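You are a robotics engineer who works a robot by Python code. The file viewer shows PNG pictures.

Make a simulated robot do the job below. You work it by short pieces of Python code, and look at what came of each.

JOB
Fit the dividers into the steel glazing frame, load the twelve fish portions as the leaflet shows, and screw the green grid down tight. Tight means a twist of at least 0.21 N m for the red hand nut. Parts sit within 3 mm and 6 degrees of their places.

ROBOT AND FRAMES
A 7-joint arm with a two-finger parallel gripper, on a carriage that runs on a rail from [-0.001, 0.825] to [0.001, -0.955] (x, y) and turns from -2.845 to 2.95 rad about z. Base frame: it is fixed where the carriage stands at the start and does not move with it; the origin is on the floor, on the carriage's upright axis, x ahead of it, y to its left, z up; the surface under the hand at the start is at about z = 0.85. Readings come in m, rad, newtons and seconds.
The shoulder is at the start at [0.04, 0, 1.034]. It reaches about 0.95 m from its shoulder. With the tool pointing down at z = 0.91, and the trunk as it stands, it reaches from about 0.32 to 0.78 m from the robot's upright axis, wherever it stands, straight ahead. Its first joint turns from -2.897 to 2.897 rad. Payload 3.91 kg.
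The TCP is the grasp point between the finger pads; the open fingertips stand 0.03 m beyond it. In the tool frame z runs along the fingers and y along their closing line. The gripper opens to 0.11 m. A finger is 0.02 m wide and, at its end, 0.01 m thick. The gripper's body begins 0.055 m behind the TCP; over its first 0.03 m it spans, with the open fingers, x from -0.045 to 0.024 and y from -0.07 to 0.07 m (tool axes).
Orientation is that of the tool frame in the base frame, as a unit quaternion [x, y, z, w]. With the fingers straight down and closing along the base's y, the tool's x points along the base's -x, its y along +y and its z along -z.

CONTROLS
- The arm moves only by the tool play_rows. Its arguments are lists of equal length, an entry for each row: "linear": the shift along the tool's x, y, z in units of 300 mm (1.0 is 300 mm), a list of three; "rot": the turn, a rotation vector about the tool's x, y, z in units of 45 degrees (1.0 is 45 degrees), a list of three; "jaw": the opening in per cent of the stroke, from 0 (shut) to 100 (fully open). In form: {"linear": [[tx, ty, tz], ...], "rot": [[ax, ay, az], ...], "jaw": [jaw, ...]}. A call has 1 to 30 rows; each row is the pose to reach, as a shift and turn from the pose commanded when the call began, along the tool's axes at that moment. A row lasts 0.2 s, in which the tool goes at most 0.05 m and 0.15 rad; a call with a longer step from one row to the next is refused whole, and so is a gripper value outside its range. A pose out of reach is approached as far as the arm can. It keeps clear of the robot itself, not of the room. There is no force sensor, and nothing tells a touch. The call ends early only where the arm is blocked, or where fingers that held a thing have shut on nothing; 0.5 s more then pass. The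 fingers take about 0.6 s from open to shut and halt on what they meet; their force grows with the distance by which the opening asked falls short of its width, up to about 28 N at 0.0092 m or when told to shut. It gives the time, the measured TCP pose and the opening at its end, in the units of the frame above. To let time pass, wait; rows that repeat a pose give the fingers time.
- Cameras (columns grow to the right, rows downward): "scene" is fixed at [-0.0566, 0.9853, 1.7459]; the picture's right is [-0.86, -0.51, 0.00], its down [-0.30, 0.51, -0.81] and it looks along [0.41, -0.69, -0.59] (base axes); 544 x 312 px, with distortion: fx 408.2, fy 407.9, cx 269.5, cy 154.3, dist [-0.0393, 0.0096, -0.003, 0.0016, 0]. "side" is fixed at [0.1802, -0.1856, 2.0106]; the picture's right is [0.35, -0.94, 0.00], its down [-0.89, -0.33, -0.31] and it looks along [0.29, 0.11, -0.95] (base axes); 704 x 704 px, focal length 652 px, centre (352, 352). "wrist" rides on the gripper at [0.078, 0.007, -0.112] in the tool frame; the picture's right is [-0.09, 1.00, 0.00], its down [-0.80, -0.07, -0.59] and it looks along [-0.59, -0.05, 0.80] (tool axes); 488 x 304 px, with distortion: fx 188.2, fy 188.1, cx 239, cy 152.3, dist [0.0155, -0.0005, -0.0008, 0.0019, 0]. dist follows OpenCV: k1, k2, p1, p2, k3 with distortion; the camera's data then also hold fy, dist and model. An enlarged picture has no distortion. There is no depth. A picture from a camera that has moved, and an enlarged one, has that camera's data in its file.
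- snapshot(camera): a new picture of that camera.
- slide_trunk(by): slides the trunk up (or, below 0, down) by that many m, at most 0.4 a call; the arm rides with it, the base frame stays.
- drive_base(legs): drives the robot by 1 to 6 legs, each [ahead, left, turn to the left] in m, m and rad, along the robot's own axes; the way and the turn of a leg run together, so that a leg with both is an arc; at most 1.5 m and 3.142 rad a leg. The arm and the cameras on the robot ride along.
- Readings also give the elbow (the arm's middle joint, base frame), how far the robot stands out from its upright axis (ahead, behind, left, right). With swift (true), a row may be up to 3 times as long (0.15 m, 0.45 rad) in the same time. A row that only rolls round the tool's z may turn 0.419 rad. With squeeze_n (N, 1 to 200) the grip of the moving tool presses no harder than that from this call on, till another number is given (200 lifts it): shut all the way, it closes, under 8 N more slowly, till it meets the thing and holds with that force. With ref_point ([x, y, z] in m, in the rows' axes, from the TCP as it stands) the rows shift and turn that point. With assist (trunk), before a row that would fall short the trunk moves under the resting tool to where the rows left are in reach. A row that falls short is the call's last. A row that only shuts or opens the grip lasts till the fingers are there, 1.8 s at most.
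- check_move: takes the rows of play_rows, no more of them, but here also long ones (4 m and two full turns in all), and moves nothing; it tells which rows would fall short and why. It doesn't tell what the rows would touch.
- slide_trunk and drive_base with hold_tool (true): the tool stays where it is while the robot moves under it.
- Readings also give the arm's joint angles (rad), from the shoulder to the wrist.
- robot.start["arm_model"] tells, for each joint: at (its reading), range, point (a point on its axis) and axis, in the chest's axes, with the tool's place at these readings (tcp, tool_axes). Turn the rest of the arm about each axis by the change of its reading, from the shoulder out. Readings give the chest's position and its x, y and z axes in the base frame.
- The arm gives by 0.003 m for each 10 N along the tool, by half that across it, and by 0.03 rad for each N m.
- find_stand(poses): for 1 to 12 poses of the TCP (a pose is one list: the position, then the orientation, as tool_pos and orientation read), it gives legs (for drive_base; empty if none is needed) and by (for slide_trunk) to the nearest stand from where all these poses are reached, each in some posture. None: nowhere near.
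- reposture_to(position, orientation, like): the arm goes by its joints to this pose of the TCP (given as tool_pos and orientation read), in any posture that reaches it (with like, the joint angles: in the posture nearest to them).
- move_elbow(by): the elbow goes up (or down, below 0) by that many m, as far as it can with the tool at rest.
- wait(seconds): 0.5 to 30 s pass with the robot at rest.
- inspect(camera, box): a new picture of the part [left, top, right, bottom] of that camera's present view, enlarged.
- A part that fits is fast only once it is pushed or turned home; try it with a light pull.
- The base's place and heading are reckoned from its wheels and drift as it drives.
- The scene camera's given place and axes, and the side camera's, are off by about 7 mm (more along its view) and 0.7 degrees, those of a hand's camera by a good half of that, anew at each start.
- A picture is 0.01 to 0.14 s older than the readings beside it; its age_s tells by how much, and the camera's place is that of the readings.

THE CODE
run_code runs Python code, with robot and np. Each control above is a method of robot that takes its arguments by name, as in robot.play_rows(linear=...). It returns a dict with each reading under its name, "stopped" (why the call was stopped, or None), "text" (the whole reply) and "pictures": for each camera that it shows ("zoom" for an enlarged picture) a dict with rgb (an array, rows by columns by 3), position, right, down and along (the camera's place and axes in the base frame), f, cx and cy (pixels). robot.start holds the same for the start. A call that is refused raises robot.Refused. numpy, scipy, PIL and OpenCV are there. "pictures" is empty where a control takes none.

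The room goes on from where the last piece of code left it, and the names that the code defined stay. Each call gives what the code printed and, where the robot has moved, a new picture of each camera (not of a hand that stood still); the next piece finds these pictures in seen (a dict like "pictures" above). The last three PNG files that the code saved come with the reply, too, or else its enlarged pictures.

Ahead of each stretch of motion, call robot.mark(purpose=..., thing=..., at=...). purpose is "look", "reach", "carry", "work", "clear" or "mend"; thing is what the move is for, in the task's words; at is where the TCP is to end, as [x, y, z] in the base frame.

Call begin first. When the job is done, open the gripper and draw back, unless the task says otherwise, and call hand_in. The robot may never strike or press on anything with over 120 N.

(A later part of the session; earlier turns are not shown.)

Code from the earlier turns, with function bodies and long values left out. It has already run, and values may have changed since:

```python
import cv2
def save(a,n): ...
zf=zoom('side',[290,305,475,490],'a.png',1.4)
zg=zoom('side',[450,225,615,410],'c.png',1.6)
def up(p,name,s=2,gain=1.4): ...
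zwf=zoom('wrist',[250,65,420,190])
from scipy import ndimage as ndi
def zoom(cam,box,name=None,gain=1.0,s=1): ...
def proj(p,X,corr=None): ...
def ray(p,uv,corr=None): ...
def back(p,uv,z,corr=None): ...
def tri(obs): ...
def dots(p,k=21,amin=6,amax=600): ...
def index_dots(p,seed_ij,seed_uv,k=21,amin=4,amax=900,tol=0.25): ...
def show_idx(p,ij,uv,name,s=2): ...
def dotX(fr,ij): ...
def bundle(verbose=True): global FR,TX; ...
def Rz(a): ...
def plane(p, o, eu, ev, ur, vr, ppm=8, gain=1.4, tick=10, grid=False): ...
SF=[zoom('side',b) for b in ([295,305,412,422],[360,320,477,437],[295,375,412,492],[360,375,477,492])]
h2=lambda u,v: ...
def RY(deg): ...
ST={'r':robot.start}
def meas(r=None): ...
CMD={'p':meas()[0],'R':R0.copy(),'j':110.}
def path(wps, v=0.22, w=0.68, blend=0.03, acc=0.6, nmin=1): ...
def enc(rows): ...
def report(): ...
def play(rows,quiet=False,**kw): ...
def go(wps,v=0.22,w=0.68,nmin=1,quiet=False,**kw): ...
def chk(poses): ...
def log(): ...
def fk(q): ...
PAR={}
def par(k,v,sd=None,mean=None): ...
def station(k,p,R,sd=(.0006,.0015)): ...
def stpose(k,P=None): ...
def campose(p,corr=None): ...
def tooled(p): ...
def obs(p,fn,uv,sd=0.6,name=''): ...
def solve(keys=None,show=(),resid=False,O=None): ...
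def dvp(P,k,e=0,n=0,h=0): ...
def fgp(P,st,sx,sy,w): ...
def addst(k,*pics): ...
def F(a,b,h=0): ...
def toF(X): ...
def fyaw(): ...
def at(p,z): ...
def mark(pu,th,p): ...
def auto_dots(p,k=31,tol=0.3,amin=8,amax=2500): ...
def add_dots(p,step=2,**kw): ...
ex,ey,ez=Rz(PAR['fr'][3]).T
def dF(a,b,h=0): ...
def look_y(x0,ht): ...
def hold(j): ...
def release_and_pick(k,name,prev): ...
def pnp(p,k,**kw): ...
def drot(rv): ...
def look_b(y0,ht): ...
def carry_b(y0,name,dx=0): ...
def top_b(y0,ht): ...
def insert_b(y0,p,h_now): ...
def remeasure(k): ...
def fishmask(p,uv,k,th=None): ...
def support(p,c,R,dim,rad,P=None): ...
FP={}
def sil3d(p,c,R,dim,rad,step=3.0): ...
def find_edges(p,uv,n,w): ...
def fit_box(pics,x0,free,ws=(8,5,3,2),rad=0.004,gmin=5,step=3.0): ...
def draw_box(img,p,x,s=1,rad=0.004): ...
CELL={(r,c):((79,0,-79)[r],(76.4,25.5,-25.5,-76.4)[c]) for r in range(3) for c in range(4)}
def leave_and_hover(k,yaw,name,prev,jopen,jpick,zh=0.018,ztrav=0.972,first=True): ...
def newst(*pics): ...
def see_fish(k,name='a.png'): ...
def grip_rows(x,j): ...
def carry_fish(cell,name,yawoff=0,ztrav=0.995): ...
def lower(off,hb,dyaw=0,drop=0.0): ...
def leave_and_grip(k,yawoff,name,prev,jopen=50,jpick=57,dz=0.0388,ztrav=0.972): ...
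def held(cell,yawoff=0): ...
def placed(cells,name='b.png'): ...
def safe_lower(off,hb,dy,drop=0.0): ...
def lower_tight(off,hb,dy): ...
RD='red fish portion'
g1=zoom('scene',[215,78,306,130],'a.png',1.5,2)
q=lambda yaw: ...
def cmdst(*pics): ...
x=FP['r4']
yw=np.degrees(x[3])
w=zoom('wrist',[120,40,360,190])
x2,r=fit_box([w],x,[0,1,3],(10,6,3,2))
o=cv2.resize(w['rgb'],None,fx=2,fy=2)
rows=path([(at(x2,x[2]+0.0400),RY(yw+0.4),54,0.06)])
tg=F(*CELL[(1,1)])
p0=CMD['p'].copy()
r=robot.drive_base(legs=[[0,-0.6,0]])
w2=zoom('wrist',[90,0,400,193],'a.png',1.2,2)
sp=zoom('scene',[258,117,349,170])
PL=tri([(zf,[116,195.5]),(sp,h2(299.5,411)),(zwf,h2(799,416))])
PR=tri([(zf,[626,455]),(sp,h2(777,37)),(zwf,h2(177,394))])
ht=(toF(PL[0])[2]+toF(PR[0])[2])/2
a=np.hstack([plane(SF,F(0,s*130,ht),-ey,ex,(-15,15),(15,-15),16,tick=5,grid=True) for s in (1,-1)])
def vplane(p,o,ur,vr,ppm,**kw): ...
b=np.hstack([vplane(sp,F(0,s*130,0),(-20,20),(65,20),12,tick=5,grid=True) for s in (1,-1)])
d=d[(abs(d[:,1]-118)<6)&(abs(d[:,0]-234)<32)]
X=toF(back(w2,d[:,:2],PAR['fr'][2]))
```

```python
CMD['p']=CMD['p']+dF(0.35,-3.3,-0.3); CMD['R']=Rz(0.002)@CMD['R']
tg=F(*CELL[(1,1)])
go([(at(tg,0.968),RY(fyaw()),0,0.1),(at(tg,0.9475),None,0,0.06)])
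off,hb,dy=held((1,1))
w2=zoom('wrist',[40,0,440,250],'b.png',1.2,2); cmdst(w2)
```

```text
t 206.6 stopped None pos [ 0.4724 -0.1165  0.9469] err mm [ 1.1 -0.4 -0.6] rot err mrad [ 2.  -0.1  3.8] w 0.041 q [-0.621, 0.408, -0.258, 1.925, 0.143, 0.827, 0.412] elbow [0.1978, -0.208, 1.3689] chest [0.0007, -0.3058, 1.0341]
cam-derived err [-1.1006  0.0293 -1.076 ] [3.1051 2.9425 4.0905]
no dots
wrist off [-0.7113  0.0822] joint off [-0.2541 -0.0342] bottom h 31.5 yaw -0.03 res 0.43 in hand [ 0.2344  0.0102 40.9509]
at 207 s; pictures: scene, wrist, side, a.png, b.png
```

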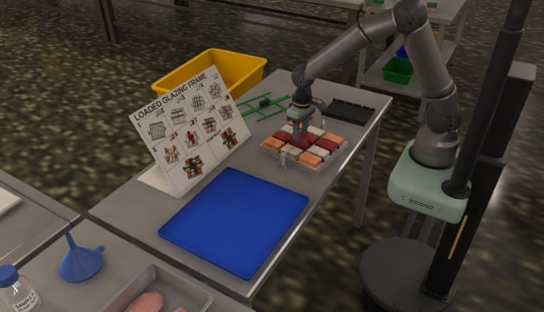

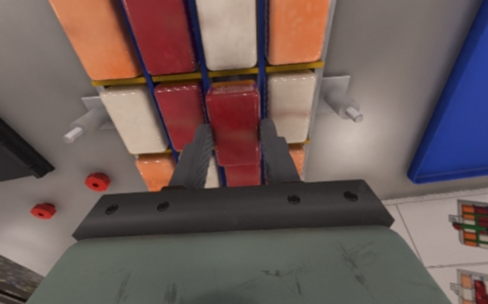

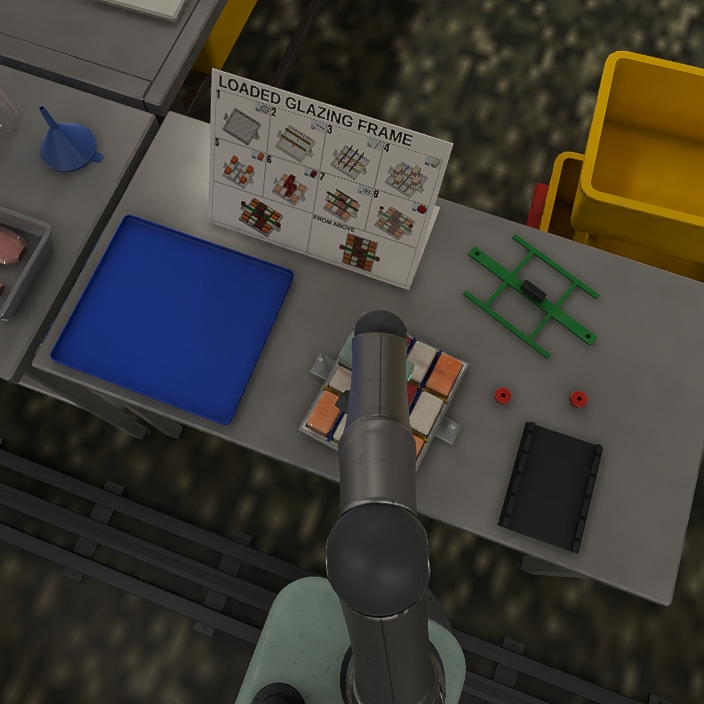

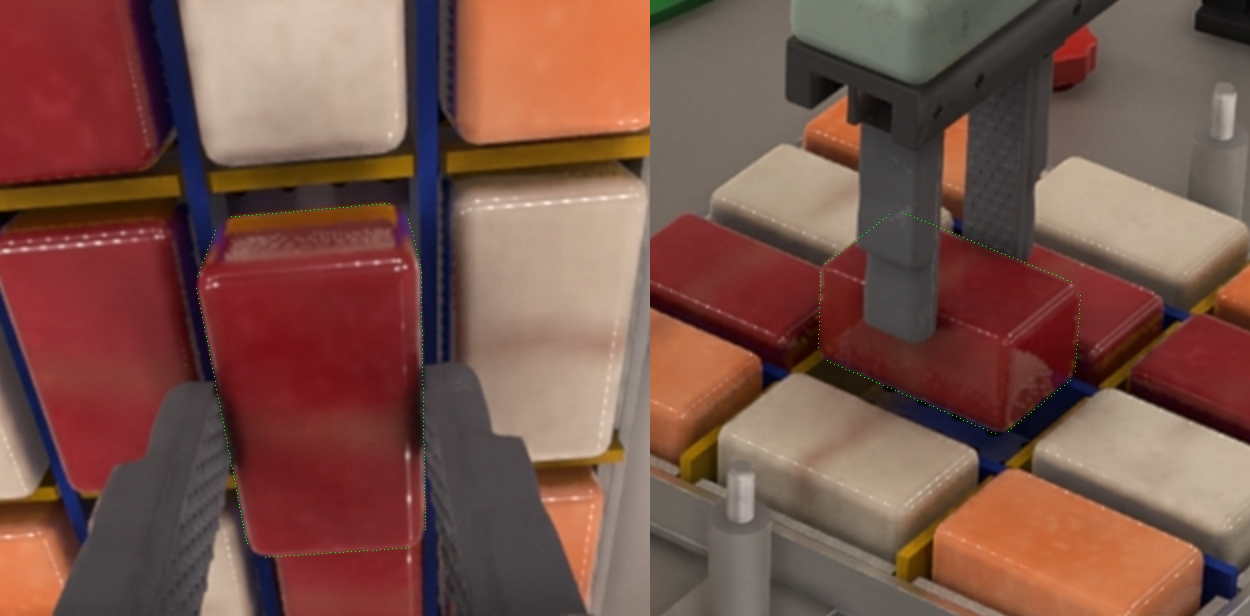

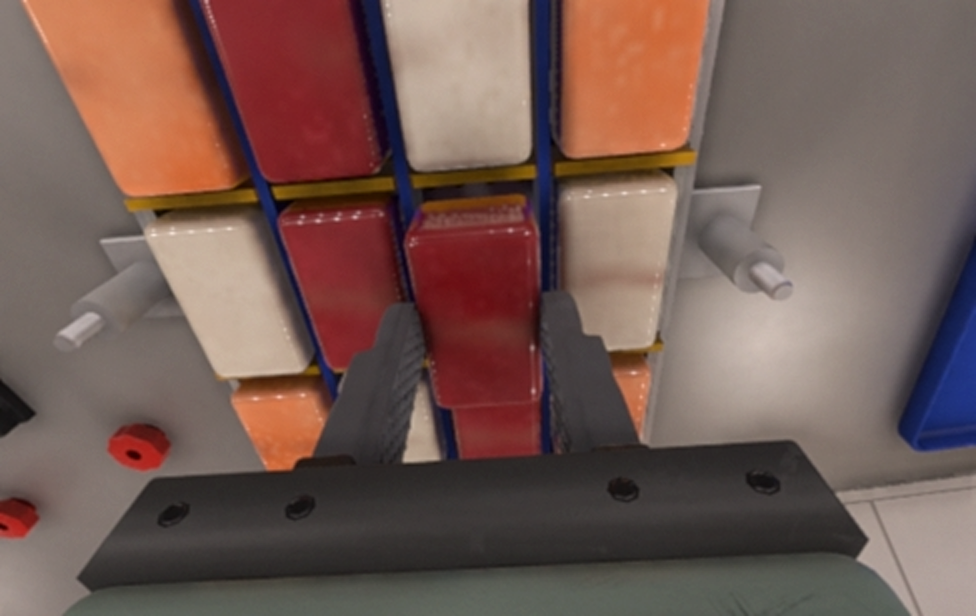

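```python
print(toF(back(w2,[h2(782,290),h2(66,342)],F(0,0,54.8)[2])))
GS=[zoom('side',b) for b in ([460,228,577,345],[490,250,607,367])]
print(tri([(zg,[563.5,423.5]),(g1,h2(860,220))]),tri([(zg,[598,426.5]),(g1,h2(868,199))]),tri([(zg,[86.5,261]),(g1,h2(512,516))]))
def hole(p,X,z,rmm=8):
    a=plane(p,at(X,z),[1,0,0],[0,1,0],(-rmm,rmm),(-rmm,rmm),10,1,0).astype(float)
    g=a[...,1]-(a[...,0]+a[...,2])/2; ref=np.median(np.r_[g[0],g[-1],g[:,0],g[:,-1]])
    m=g<0.72*ref; lab,n=ndi.label(m); l=np.bincount(lab[m]).argmax(); m=ndi.binary_fill_holes(lab==l)
    yy,xx=np.nonzero(m); return at(X,z)+np.array([xx.mean()/10-rmm,yy.mean()/10-rmm,0])*1e-3,2*np.sqrt(m.sum()/np.pi)/10
HL=hole(GS[0],[0.8008,-0.2126],0.8572); HR=hole(GS[1],[0.7106,-0.4562],0.8572); print(HL,HR,np.linalg.norm(HL[0]-HR[0]))
GC=(HL[0]+HR[0])/2; d=HL[0]-HR[0]; gyaw=np.degrees(np.arctan2(d[1],d[0]))-90; print(GC,gyaw)
xh,r=fit_box([GS[0],g1],np.r_[GC[:2],0.868,np.radians(gyaw),.018,.05,.022],list(range(7)),(6,4,3,2)); print(xh,np.degrees(xh[3]),r)
NZ=zoom('side',[482,345,599,462]); ns=zoom('scene',[270,85,361,137])
a=np.hstack([plane(NZ,PAR[k],[0,-1,0],[1,0,0],(-20,20),(20,-20),14,tick=5,grid=True) for k in ('nutL','nutR')])
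b=np.hstack([vplane(ns,at(PAR[k],0.8512),(-20,20),(32,-10),14,tick=5,grid=True) for k in ('nutL','nutR')])
save(np.vstack([a,b]),'a.png'); print(PAR['nutL'],PAR['nutR'])
```

```text
[[  -0.5021  130.1229   54.8   ]
 [  -1.3554 -129.2719   54.8   ]]
(array([ 0.7114, -0.4565,  0.8556]), [array([ 0. , -0.4]), array([0.2, 0.1])]) (array([ 0.7164, -0.4727,  0.8554]), [array([ 0.1, -1.3]), array([0.7, 0.3])]) (array([ 0.7119, -0.2117,  0.8563]), [array([ 0.1, -1.2]), array([0.8, 0.4])])
(array([ 0.8008, -0.2124,  0.8572]), np.float64(10.014643225736439)) (array([ 0.7105, -0.4558,  0.8572]), np.float64(9.915621899026267)) 0.25961418227896144
[ 0.7556 -0.3341  0.8572] -20.354657179975973
[ 0.7574 -0.3347  0.8656 -0.3553  0.0135  0.0498  0.0292] -20.354780599075724 0.22879290385192752
[ 0.5434 -0.3387  0.8675] [ 0.5852 -0.4684  0.8669]
at 207 s; pictures: a.png
```

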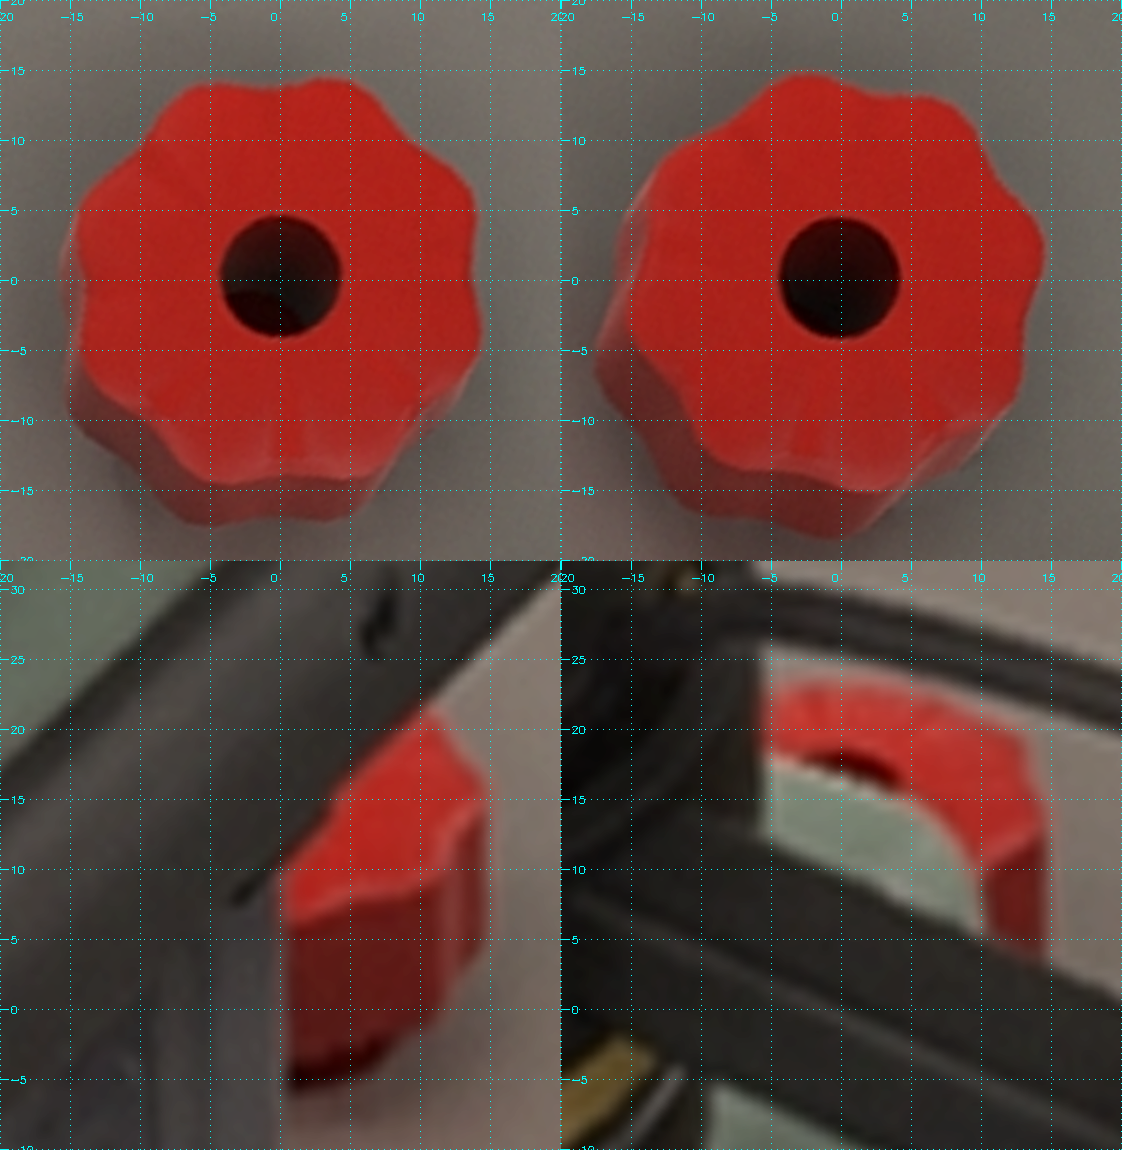

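```python
lower_tight(off*0.3,hb,dy)
GC=np.array([0.756,-0.3343,0.856]); G='green grid'
p0=CMD['p'].copy()
mark('clear',RD,at(p0,0.97))
play(hold(49),True)
rows=path([(at(p0,0.945),None,49,0.12),(at(p0,0.972),None,None),([0.6,-0.215,0.965],RY(-14),60),(at(GC,0.94),RY(gyaw),68),(at(GC,0.918),None,68,0.1)])
n=next(i for i,r in enumerate(rows) if r[0][2]>0.95)+1
play(rows[:n],True); mark('reach',G,at(GC,0.890)); play(rows[n:])
log()
w2=zoom('wrist',[40,0,440,250],'a.png',1.2,2); cmdst(w2)
hl=hole(w2,HL[0],0.856,10); hr=hole(w2,HR[0],0.856,10); print(hl,hr,((hl[0]+hr[0])/2-GC)*1e3,np.linalg.norm(hl[0]-hr[0]))
d=hl[0]-hr[0]; print(np.degrees(np.arctan2(d[1],d[0]))-90)
placed(list(CELL))
zoom('scene',[258,114,355,170],'c.png',1.4,2);
```

```text
settles 6.3 mm
t 207.9 stopped None pos [ 0.4721 -0.1171  0.9216] err mm [ 0.7 -1.  -0.7] rot err mrad [ 2.  -0.1  3.8] w 0.041 q [-0.611, 0.447, -0.248, 1.946, 0.157, 0.768, 0.4] elbow [0.2078, -0.1985, 1.3603] chest [0.0007, -0.3058, 1.0341]
t 212.0 stopped None pos [ 0.7563 -0.3347  0.9173] err mm [ 0.3 -0.4 -0.7] rot err mrad [ 3.6 -2.7  3.6] w 0.0668 q [-0.045, 1.124, -0.278, 0.689, 0.26, 1.349, 0.22] elbow [0.399, -0.2985, 1.1614] chest [-0.0003, -0.3057, 1.0329]
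cam-derived err [-0.6689 -0.2954 -1.4359] [ 2.0777 -1.8852  3.7486]
(array([ 0.8011, -0.2122,  0.856 ]), np.float64(9.49583195713489)) (array([ 0.71 , -0.456,  0.856]), np.float64(9.396763401692285)) [-0.4369  0.1928  0.    ] 0.26019649451453686
-20.483263187297297
(0, 0) off [-0.2  0.2] yaw -0.0 0.25
(0, 1) off [-0.4  0.7] yaw -0.2 0.45
(0, 2) off [-0.2  0.4] yaw -0.3 0.46
(0, 3) off [-0.   0.5] yaw 0.1 0.44
(1, 0) off [-0.1 -0.2] yaw -0.1 0.01
(1, 1) off [ 0.8 -0.2] yaw 0.2 0.53
(1, 2) off [ 0.4 -0.1] yaw -0.1 0.49
(1, 3) off [0.5 0.4] yaw 0.0 0.3
(2, 0) off [0.2 0.4] yaw 0.1 0.26
(2, 1) off [ 0.2 -0.1] yaw -0.0 0.31
(2, 2) off [-0.5  0.2] yaw 0.3 0.47
(2, 3) off [0.4 0.5] yaw -0.0 0.29
at 212 s; pictures: scene, wrist, side, a.png, b.png, c.png
```

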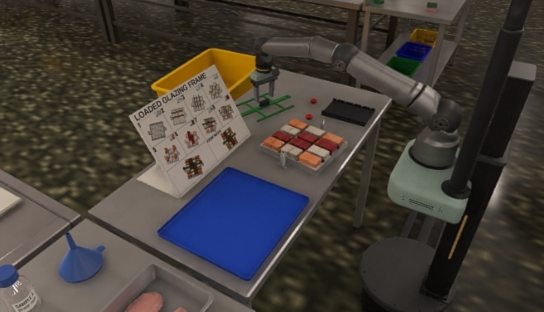

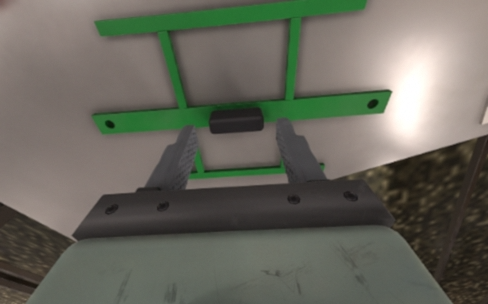

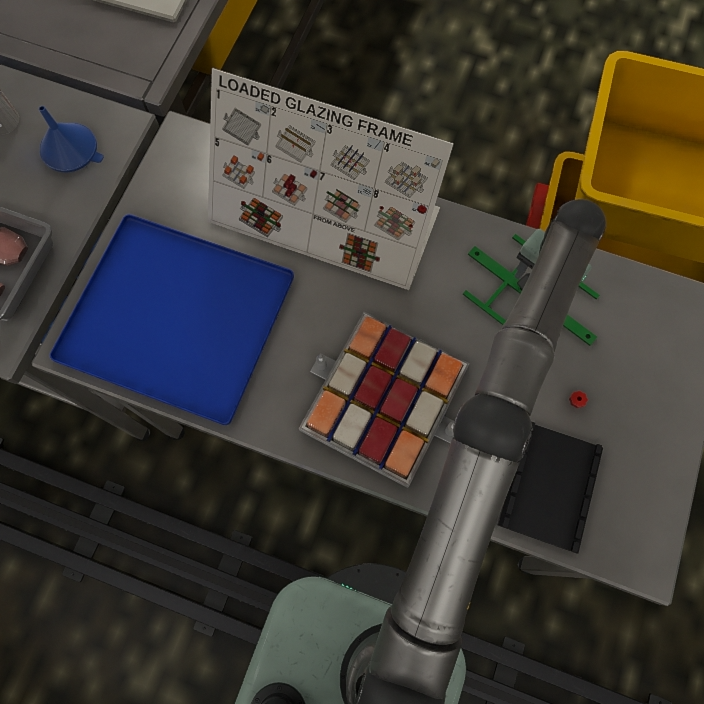

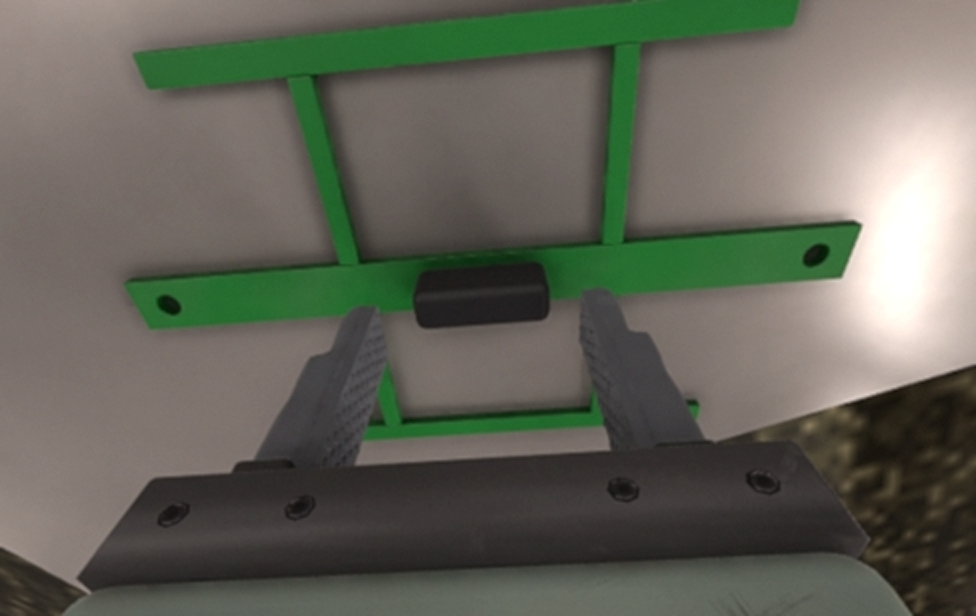

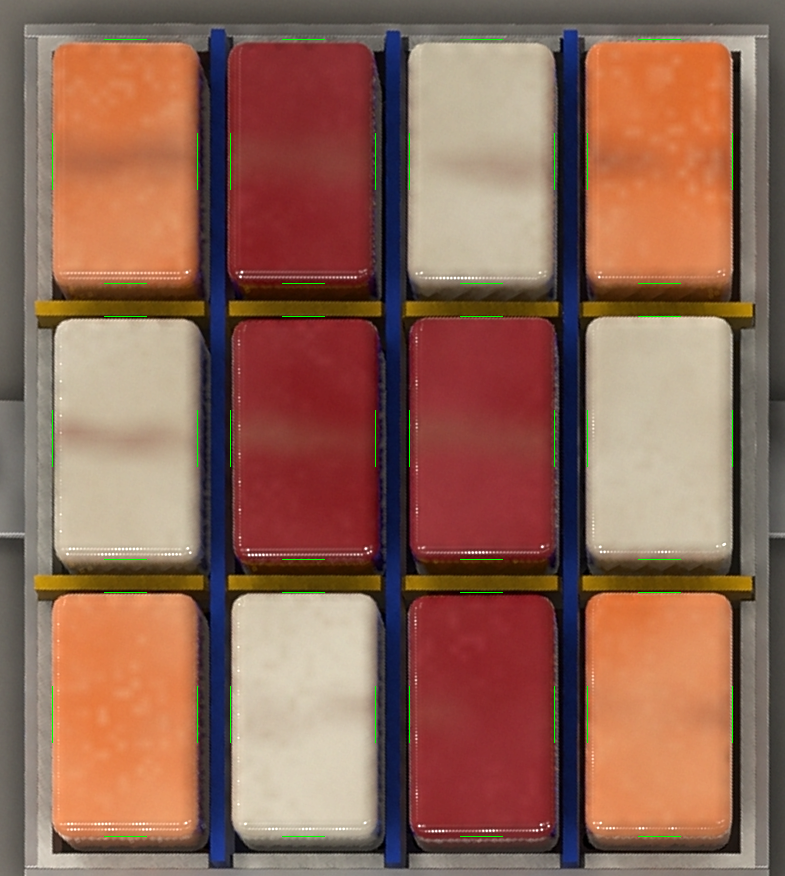

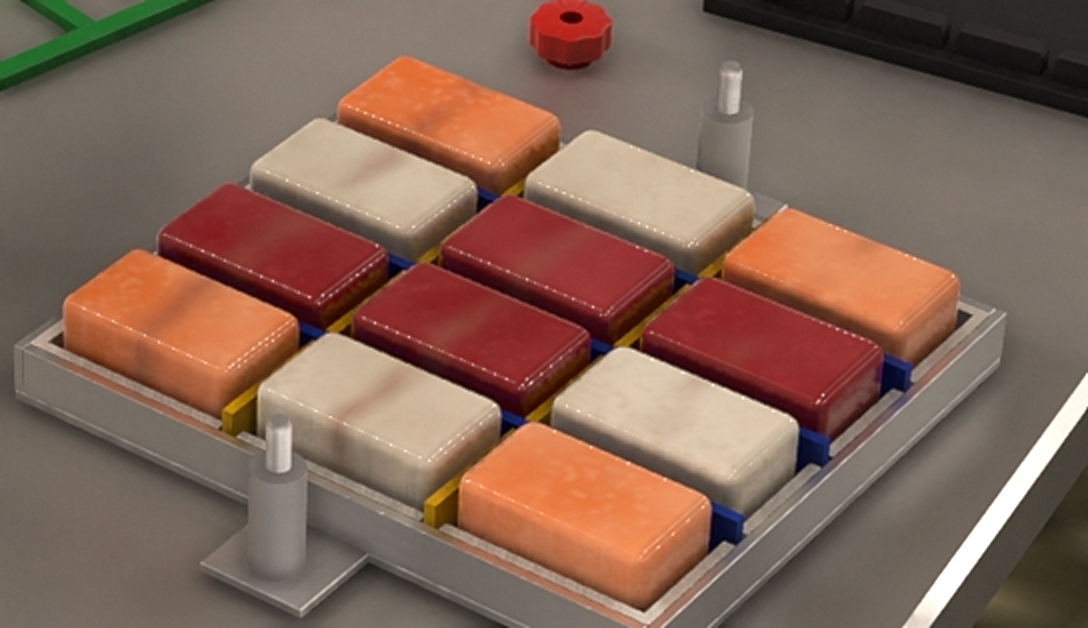

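```python
g=GC+[-0.0003,0.0001,0]
rows=path([(at(g,0.890),RY(gyaw-0.1),62,0.06)])
play(rows+[(rows[-1][0],rows[-1][1],0)],squeeze_n=22)
assert 0.046<ST['r']['gripper_width']<0.052
p0=CMD['p'].copy(); tg=F(0,0)
mark('carry',G,at(tg,0.934))
go([(at(p0,0.905),None,0,0.08),(at(p0+[-0.01,0.003,0],0.93),None,0,0.15),([0.66,-0.30,0.975],RY(-17),0),(at(tg,0.975),RY(fyaw()-0.15),0),(at(tg,0.956),None,0,0.06)])
log()
def look_g():
    wl=zoom('wrist',[345,85,445,148]); wr=zoom('wrist',[45,110,145,173]); cmdst(wl,wr)
    sl=zoom('side',[265,305,382,422]); sr=zoom('side',[392,372,509,489])
    h=toF(CMD['p'])[2]-34
    a=np.hstack([plane(p,F(0,s*129.8,h),-ey,ex,(-18,18),(15,-15),14,gain=1.8,tick=5,grid=True) for p,s in ((sl,1),(sr,-1))])
    b=np.hstack([plane(p,F(0,s*129.8,h),-ey,ex,(-18,18),(15,-15),14,gain=1.5,tick=5,grid=True) for p,s in ((wl,1),(wr,-1))])
    save(np.vstack([a,b]),'a.png')
    for p,s in ((sl,1),(sr,-1),(wl,1),(wr,-1)):
        X,dm=hole(p,F(0,s*129.8),F(0,0,h)[2],9); print(p['cam'],s,toF(X),round(dm,1))
    sc=zoom('scene',[258,114,355,170],'b.png',1.5,2)
    save(np.clip(np.hstack([wr['rgb'],wl['rgb']])*1.3,0,255).astype(np.uint8),'c.png')
    return sl,sr,wl,wr,sc
sl,sr,wl,wr,sc=look_g()
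```

```text
t 213.9 stopped None pos [ 0.7564 -0.3342  0.8894] err mm [ 0.7  0.  -0.6] rot err mrad [ 1.6 -2.3  7.3] w 0.0497 q [-0.049, 1.145, -0.272, 0.726, 0.26, 1.293, 0.216] elbow [0.4035, -0.2995, 1.1569] chest [-0.0002, -0.3057, 1.0329]
t 217.0 stopped None pos [ 0.4684 -0.1431  0.9565] err mm [ 0.3 -1.8  0.5] rot err mrad [-1.7  4.1 -3.6] w 0.0497 q [-0.569, 0.365, -0.25, 1.958, 0.119, 0.838, 0.391] elbow [0.1864, -0.2219, 1.375] chest [0.0007, -0.3049, 1.0331]
cam-derived err [ 0.2476 -1.3244 -0.3943] [-1.577   4.2217 -2.7317]
side 1 [  1.4311 128.4341  65.016 ] 9.9
side -1 [  -0.4444 -131.4795   65.016 ] 9.9
wrist 1 [  0.762  129.8319  65.016 ] 9.9
wrist -1 [  -0.4958 -130.4774   65.016 ] 9.8
at 217 s; pictures: scene, wrist, side, a.png, b.png, c.png
```

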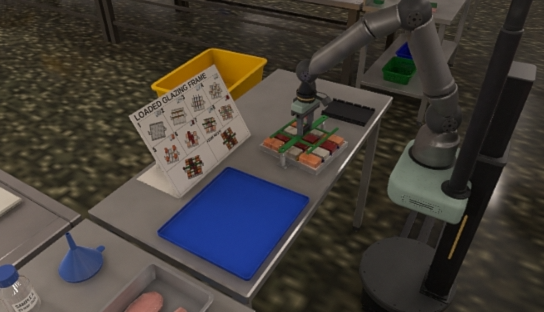

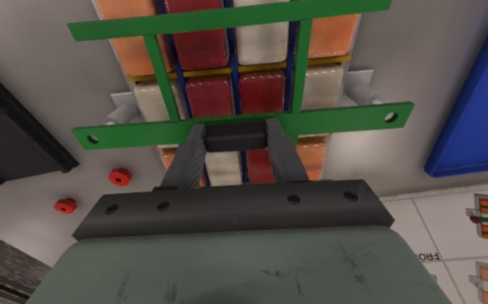

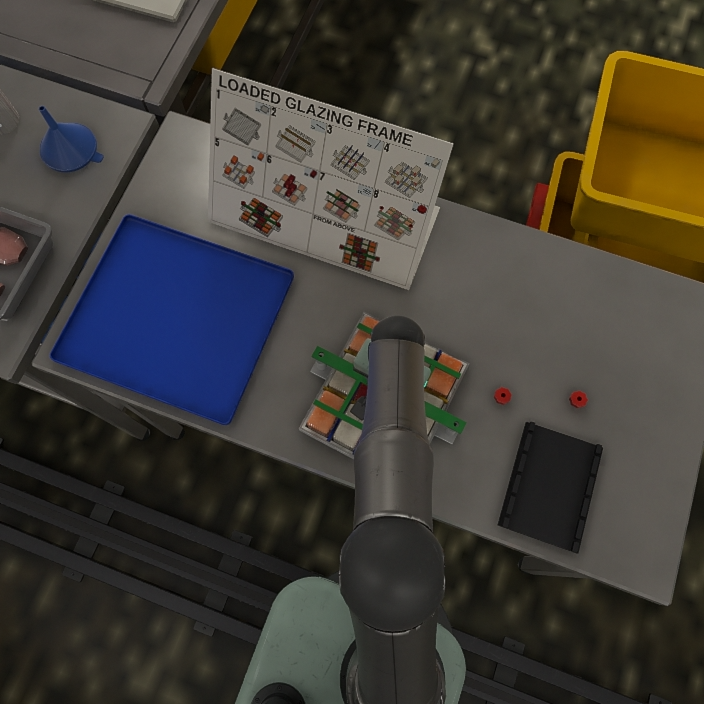

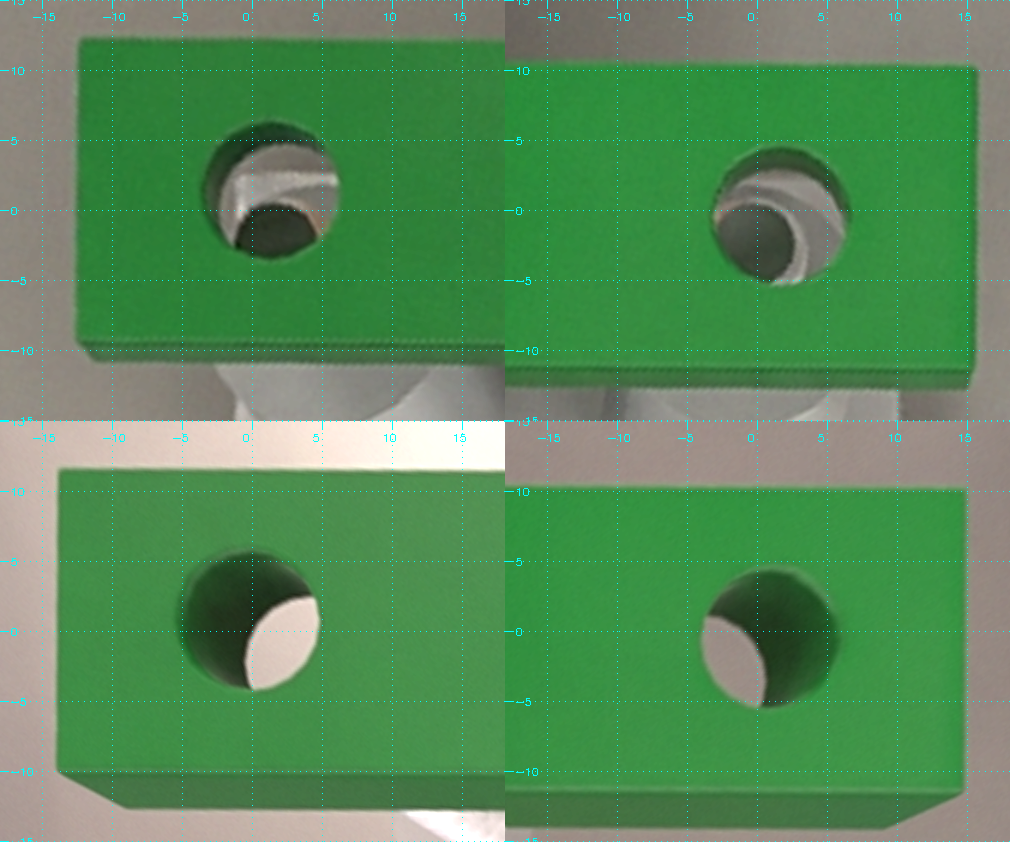

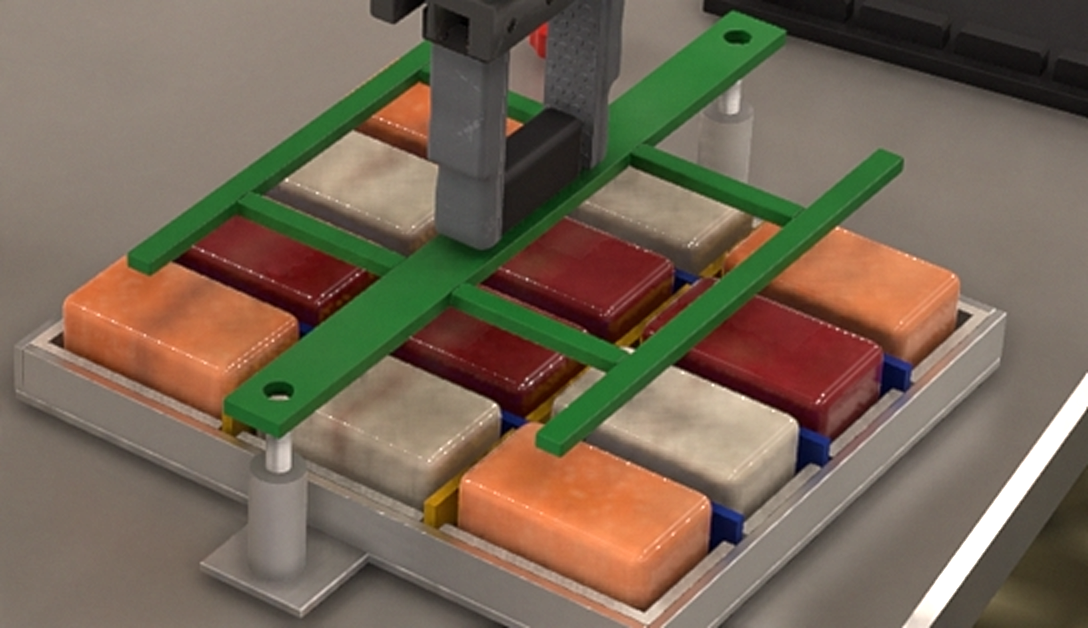

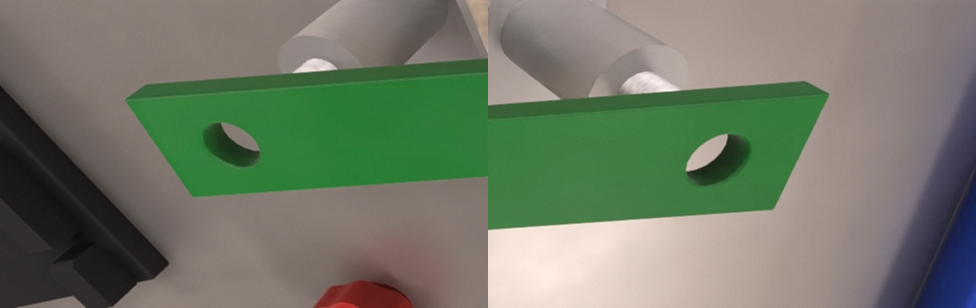

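```python
for p,s,uv in ((sl,1,h2(278,392)),(sr,-1,h2(737,37))):
    X,dm=hole(p,F(0,s*129.8),F(0,0,65)[2],9); Y=tri([(p,proj(p,X)[0]),(sc,uv)]); print(toF(Y[0]),Y[1])
p=CMD['p']+dF(-0.4,1.1); Rn=drot([0,0,4.5])
play([(at(p,z),Rn,0) for z in (0.9545,0.9528)])
log(); sl,sr,wl,wr,sc=look_g()
```

```text
[  1.5438 128.5254  64.5041] [array([-0. ,  0.1]), array([-0., -0.])]
[  -0.685  -131.3837   66.3114] [array([ 0. , -0.3]), array([0.1, 0. ])]
t 217.7 stopped None pos [ 0.4687 -0.1412  0.9521] err mm [ 0.9 -1.  -0.7] rot err mrad [ 3.7 -4.2 -0.1] w 0.0497 q [-0.569, 0.365, -0.246, 1.965, 0.122, 0.82, 0.382] elbow [0.1888, -0.2196, 1.3773] chest [0.0007, -0.3048, 1.0331]
cam-derived err [-0.3516 -1.1635  0.1225] [ 3.4656 -3.643   2.4261]
side 1 [  0.4382 130.2759  61.816 ] 10.0
side -1 [   0.4379 -129.9569   61.816 ] 9.9
wrist 1 [ -0.2156 130.9567  61.816 ] 9.9
wrist -1 [  -0.3186 -129.3847   61.816 ] 9.9
at 218 s; pictures: scene, wrist, side, a.png, b.png, c.png
```

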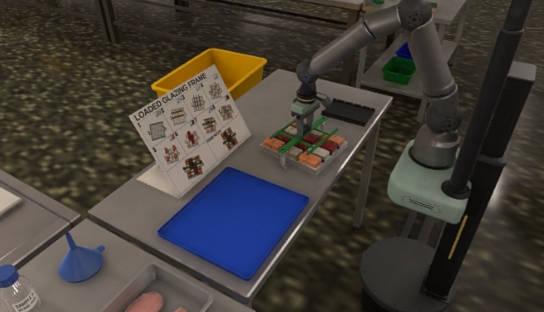

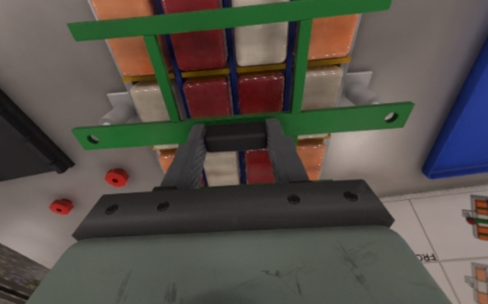

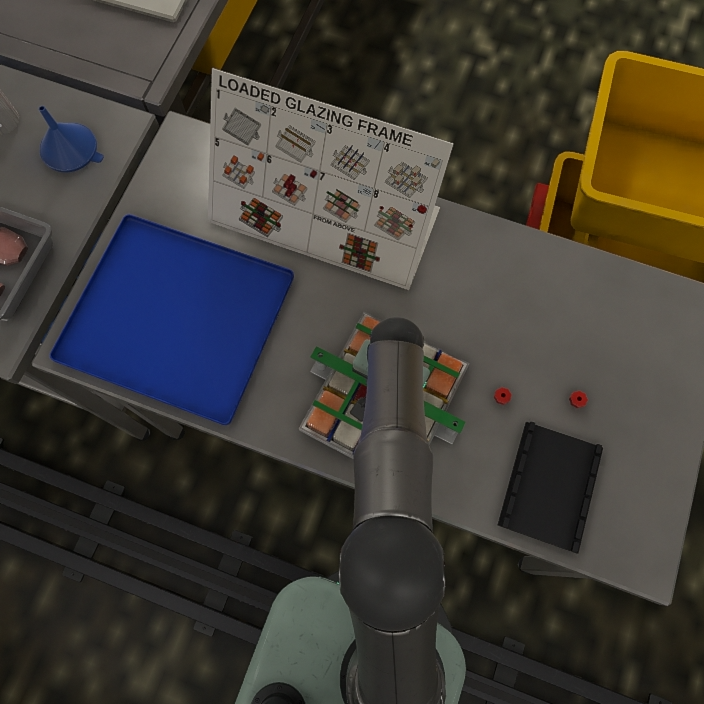

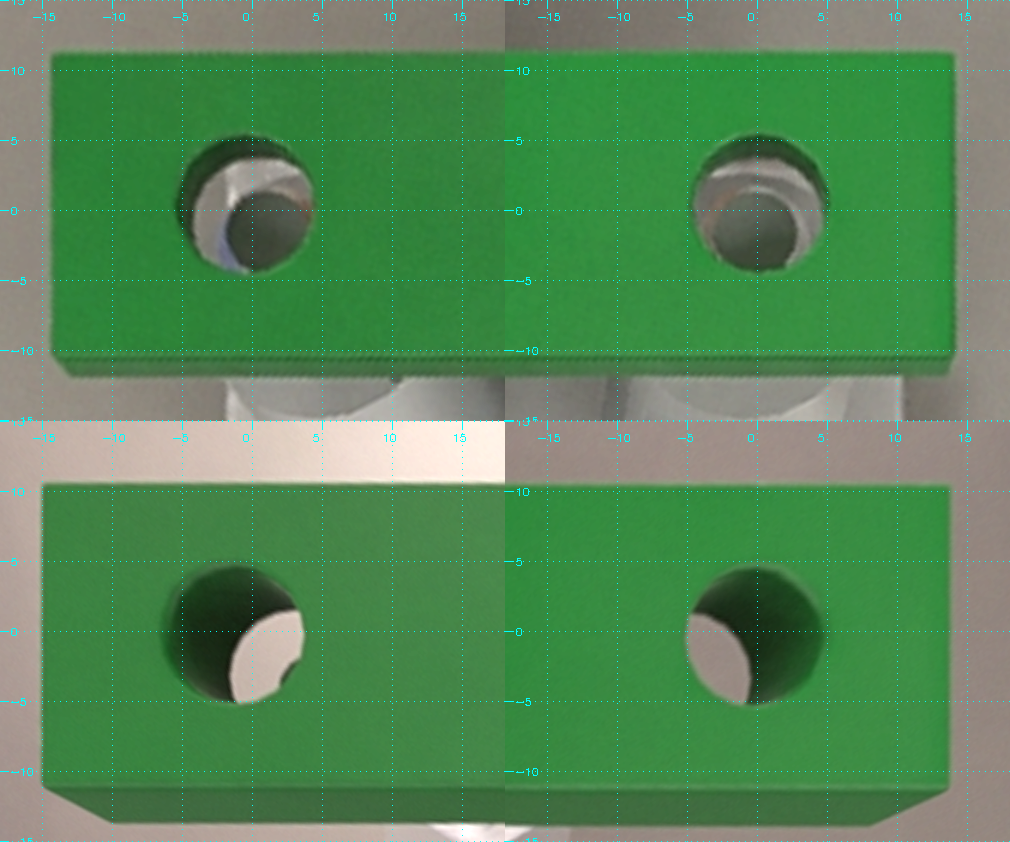

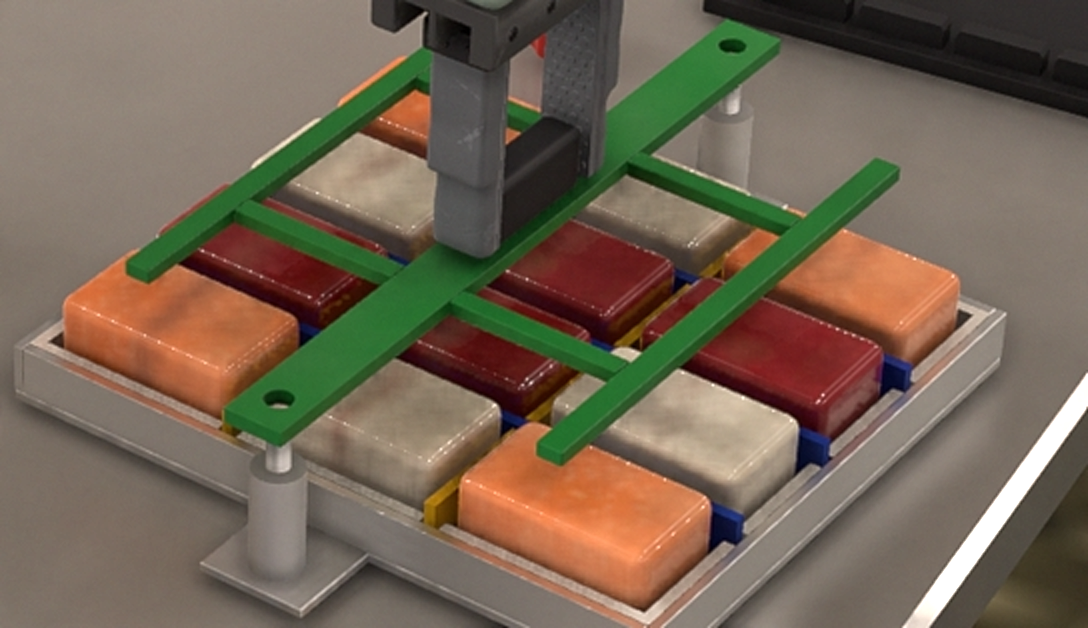

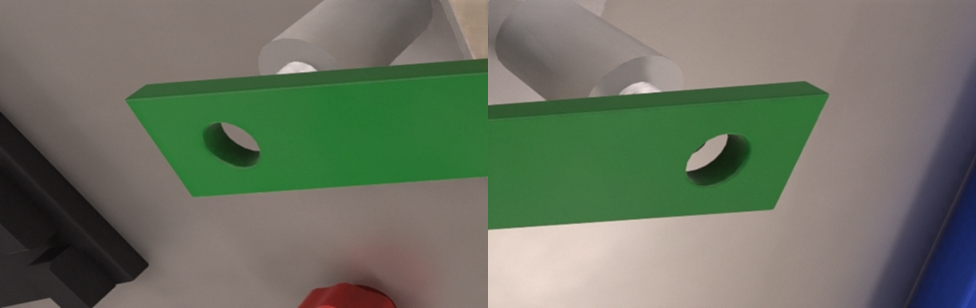

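```python
p=CMD['p']+dF(-0.3,-0.1)
go([(at(p,0.947),None,0,0.015),(at(p,0.9326),None,0,0.035)])
log(); sl,sr,wl,wr,sc=look_g()
```

```text
t 219.0 stopped None pos [ 0.4674 -0.1415  0.9343] err mm [-0.1 -1.2  1.7] rot err mrad [ 3.7 -4.2 -0.1] w 0.0497 q [-0.562, 0.4, -0.237, 1.981, 0.133, 0.773, 0.374] elbow [0.2003, -0.2154, 1.3684] chest [0.0005, -0.3049, 1.0332]
cam-derived err [ 0.4904 -0.5961  1.0459] [ 3.9641 -2.7472  4.3897]
side 1 [  1.2778 130.9785  41.616 ] 11.4
side -1 [   1.1109 -130.0302   41.616 ] 11.3
wrist 1 [  1.1724 132.9271  41.616 ] 13.0
wrist -1 [   0.5002 -131.9592   41.616 ] 13.1
at 219 s; pictures: scene, wrist, side, a.png, b.png, c.png
```

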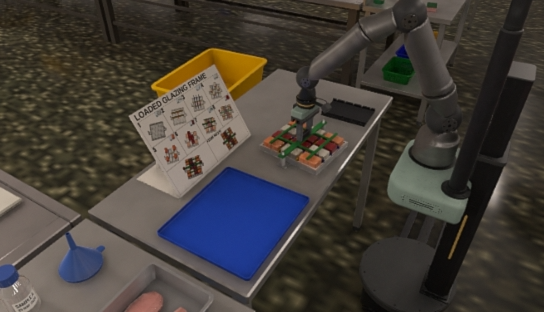

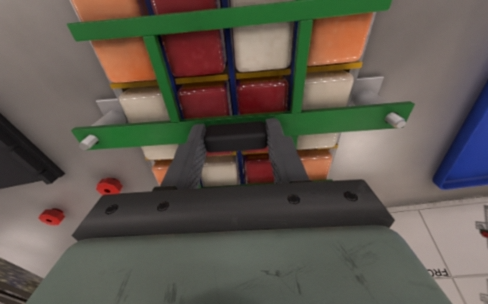

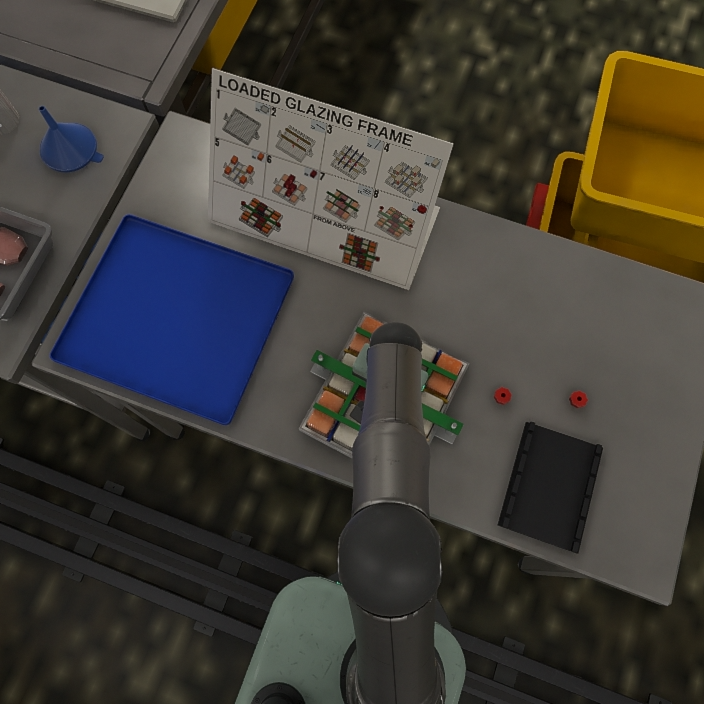

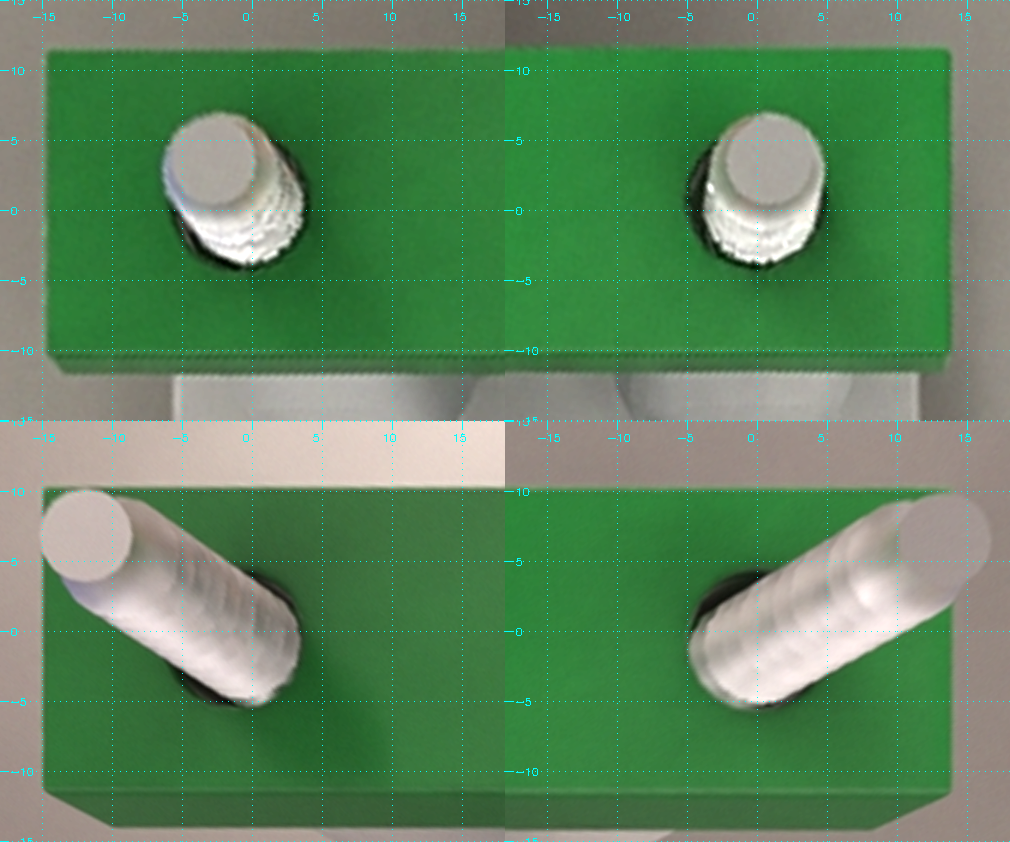

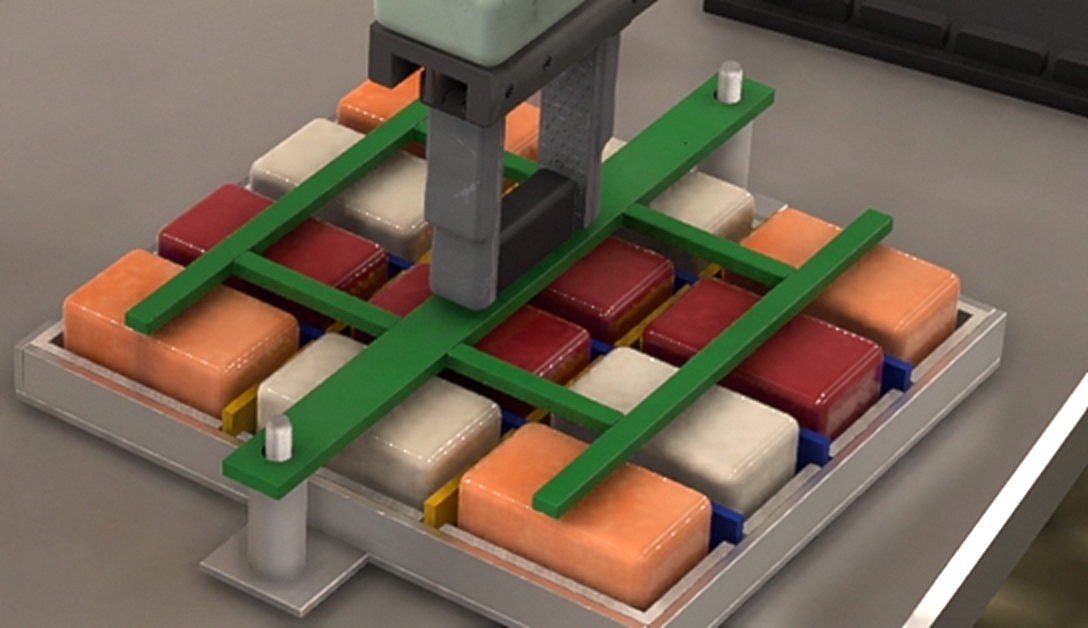

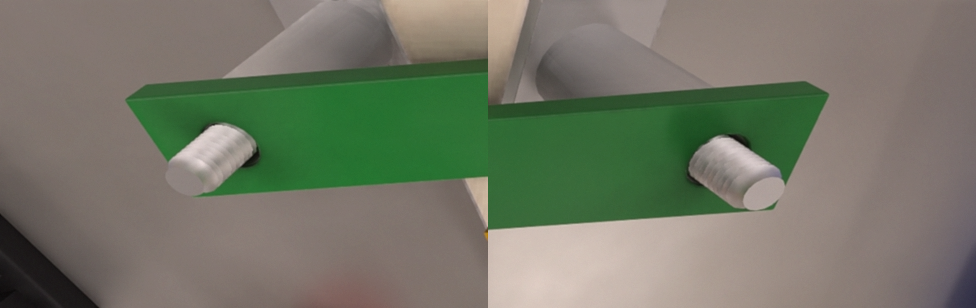

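```python
def nut_angle(p,X,view=None):
    # phase of the 8 lobes from the outline on the side away from the camera
    a=plane(p,X,[1,0,0],[0,1,0],(-20,20),(-20,20),10,1,0).astype(np.float32); red=(a[...,0]-a[...,1])/(a[...,0]+a[...,1]+10)
    d=X-campose(p)[1]; a0=np.arctan2(d[1],d[0]); th=a0+np.radians(np.linspace(-68,68,137)); rr=np.arange(10,19,0.1)
    v=cv2.remap(red,np.float32(200+10*np.outer(np.cos(th),rr)),np.float32(200+10*np.outer(np.sin(th),rr)),cv2.INTER_LINEAR)
    r=rr[np.argmax(v<0.3,1)]; A=np.c_[np.ones_like(th),np.cos(th),np.sin(th),np.cos(8*th),np.sin(8*th)]; c=np.linalg.lstsq(A,r,rcond=None)[0]
    return (np.degrees(np.arctan2(c[4],c[3])/8)+22.5)%45,c
for k in ('nutL','nutR'): print(k,nut_angle(NZ,PAR[k]))
N='red hand nut'
nl=PAR['nutL']+[0.0002,0,0]; yw=nut_angle(NZ,PAR['nutL'])[0]+90
p0=CMD['p'].copy()
mark('clear',G,at(p0,0.975))
play(hold(60),True)
rows=path([(at(p0,0.96),None,60,0.12),(at(p0,0.975),None,60),(at(p0*0.25+nl*0.75,0.968),RY(yw-22),52),(at(nl,0.93),RY(yw),46),(at(nl,0.905),None,44,0.1)])
n=next(i for i,r in enumerate(rows) if r[0][2]>0.965)+1
play(rows[:n],True); mark('reach',N,at(nl,0.8852)); play(rows[n:])
log()
w=zoom('wrist',[170,70,310,157],'a.png',1.2,2); cmdst(w)
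save(plane(w,nl,[0,-1,0],[1,0,0],(-20,20),(20,-20),14,tick=5,grid=True),'b.png')
sl=zoom('side',[265,305,382,422]); SLG=sl
save(plane(sl,F(0,129.8,43),-ey,ex,(-18,38),(15,-15),14,gain=1.8,tick=5,grid=True),'c.png')
```

```text
nutL (np.float64(2.9056523604706115), array([14.5298, -0.0192,  0.13  , -0.602 , -0.2586]))
nutR (np.float64(34.45780131497371), array([14.6978, -0.2958,  0.5294, -0.0659,  0.6643]))
t 224.0 stopped None pos [ 0.5449 -0.3392  0.9044] err mm [ 1.3 -0.5 -0.6] rot err mrad [1.4 1.4 5.8] w 0.0446 q [0.075, 0.538, 0.005, 1.829, -0.002, 0.777, -1.695] elbow [0.269, -0.3229, 1.3393] chest [0.0007, -0.3048, 1.0336]
cam-derived err [ 0.1266 -1.6368 -0.3331] [-0.3735  1.402   5.3568]
at 224 s; pictures: scene, wrist, side, a.png, b.png, c.png
```

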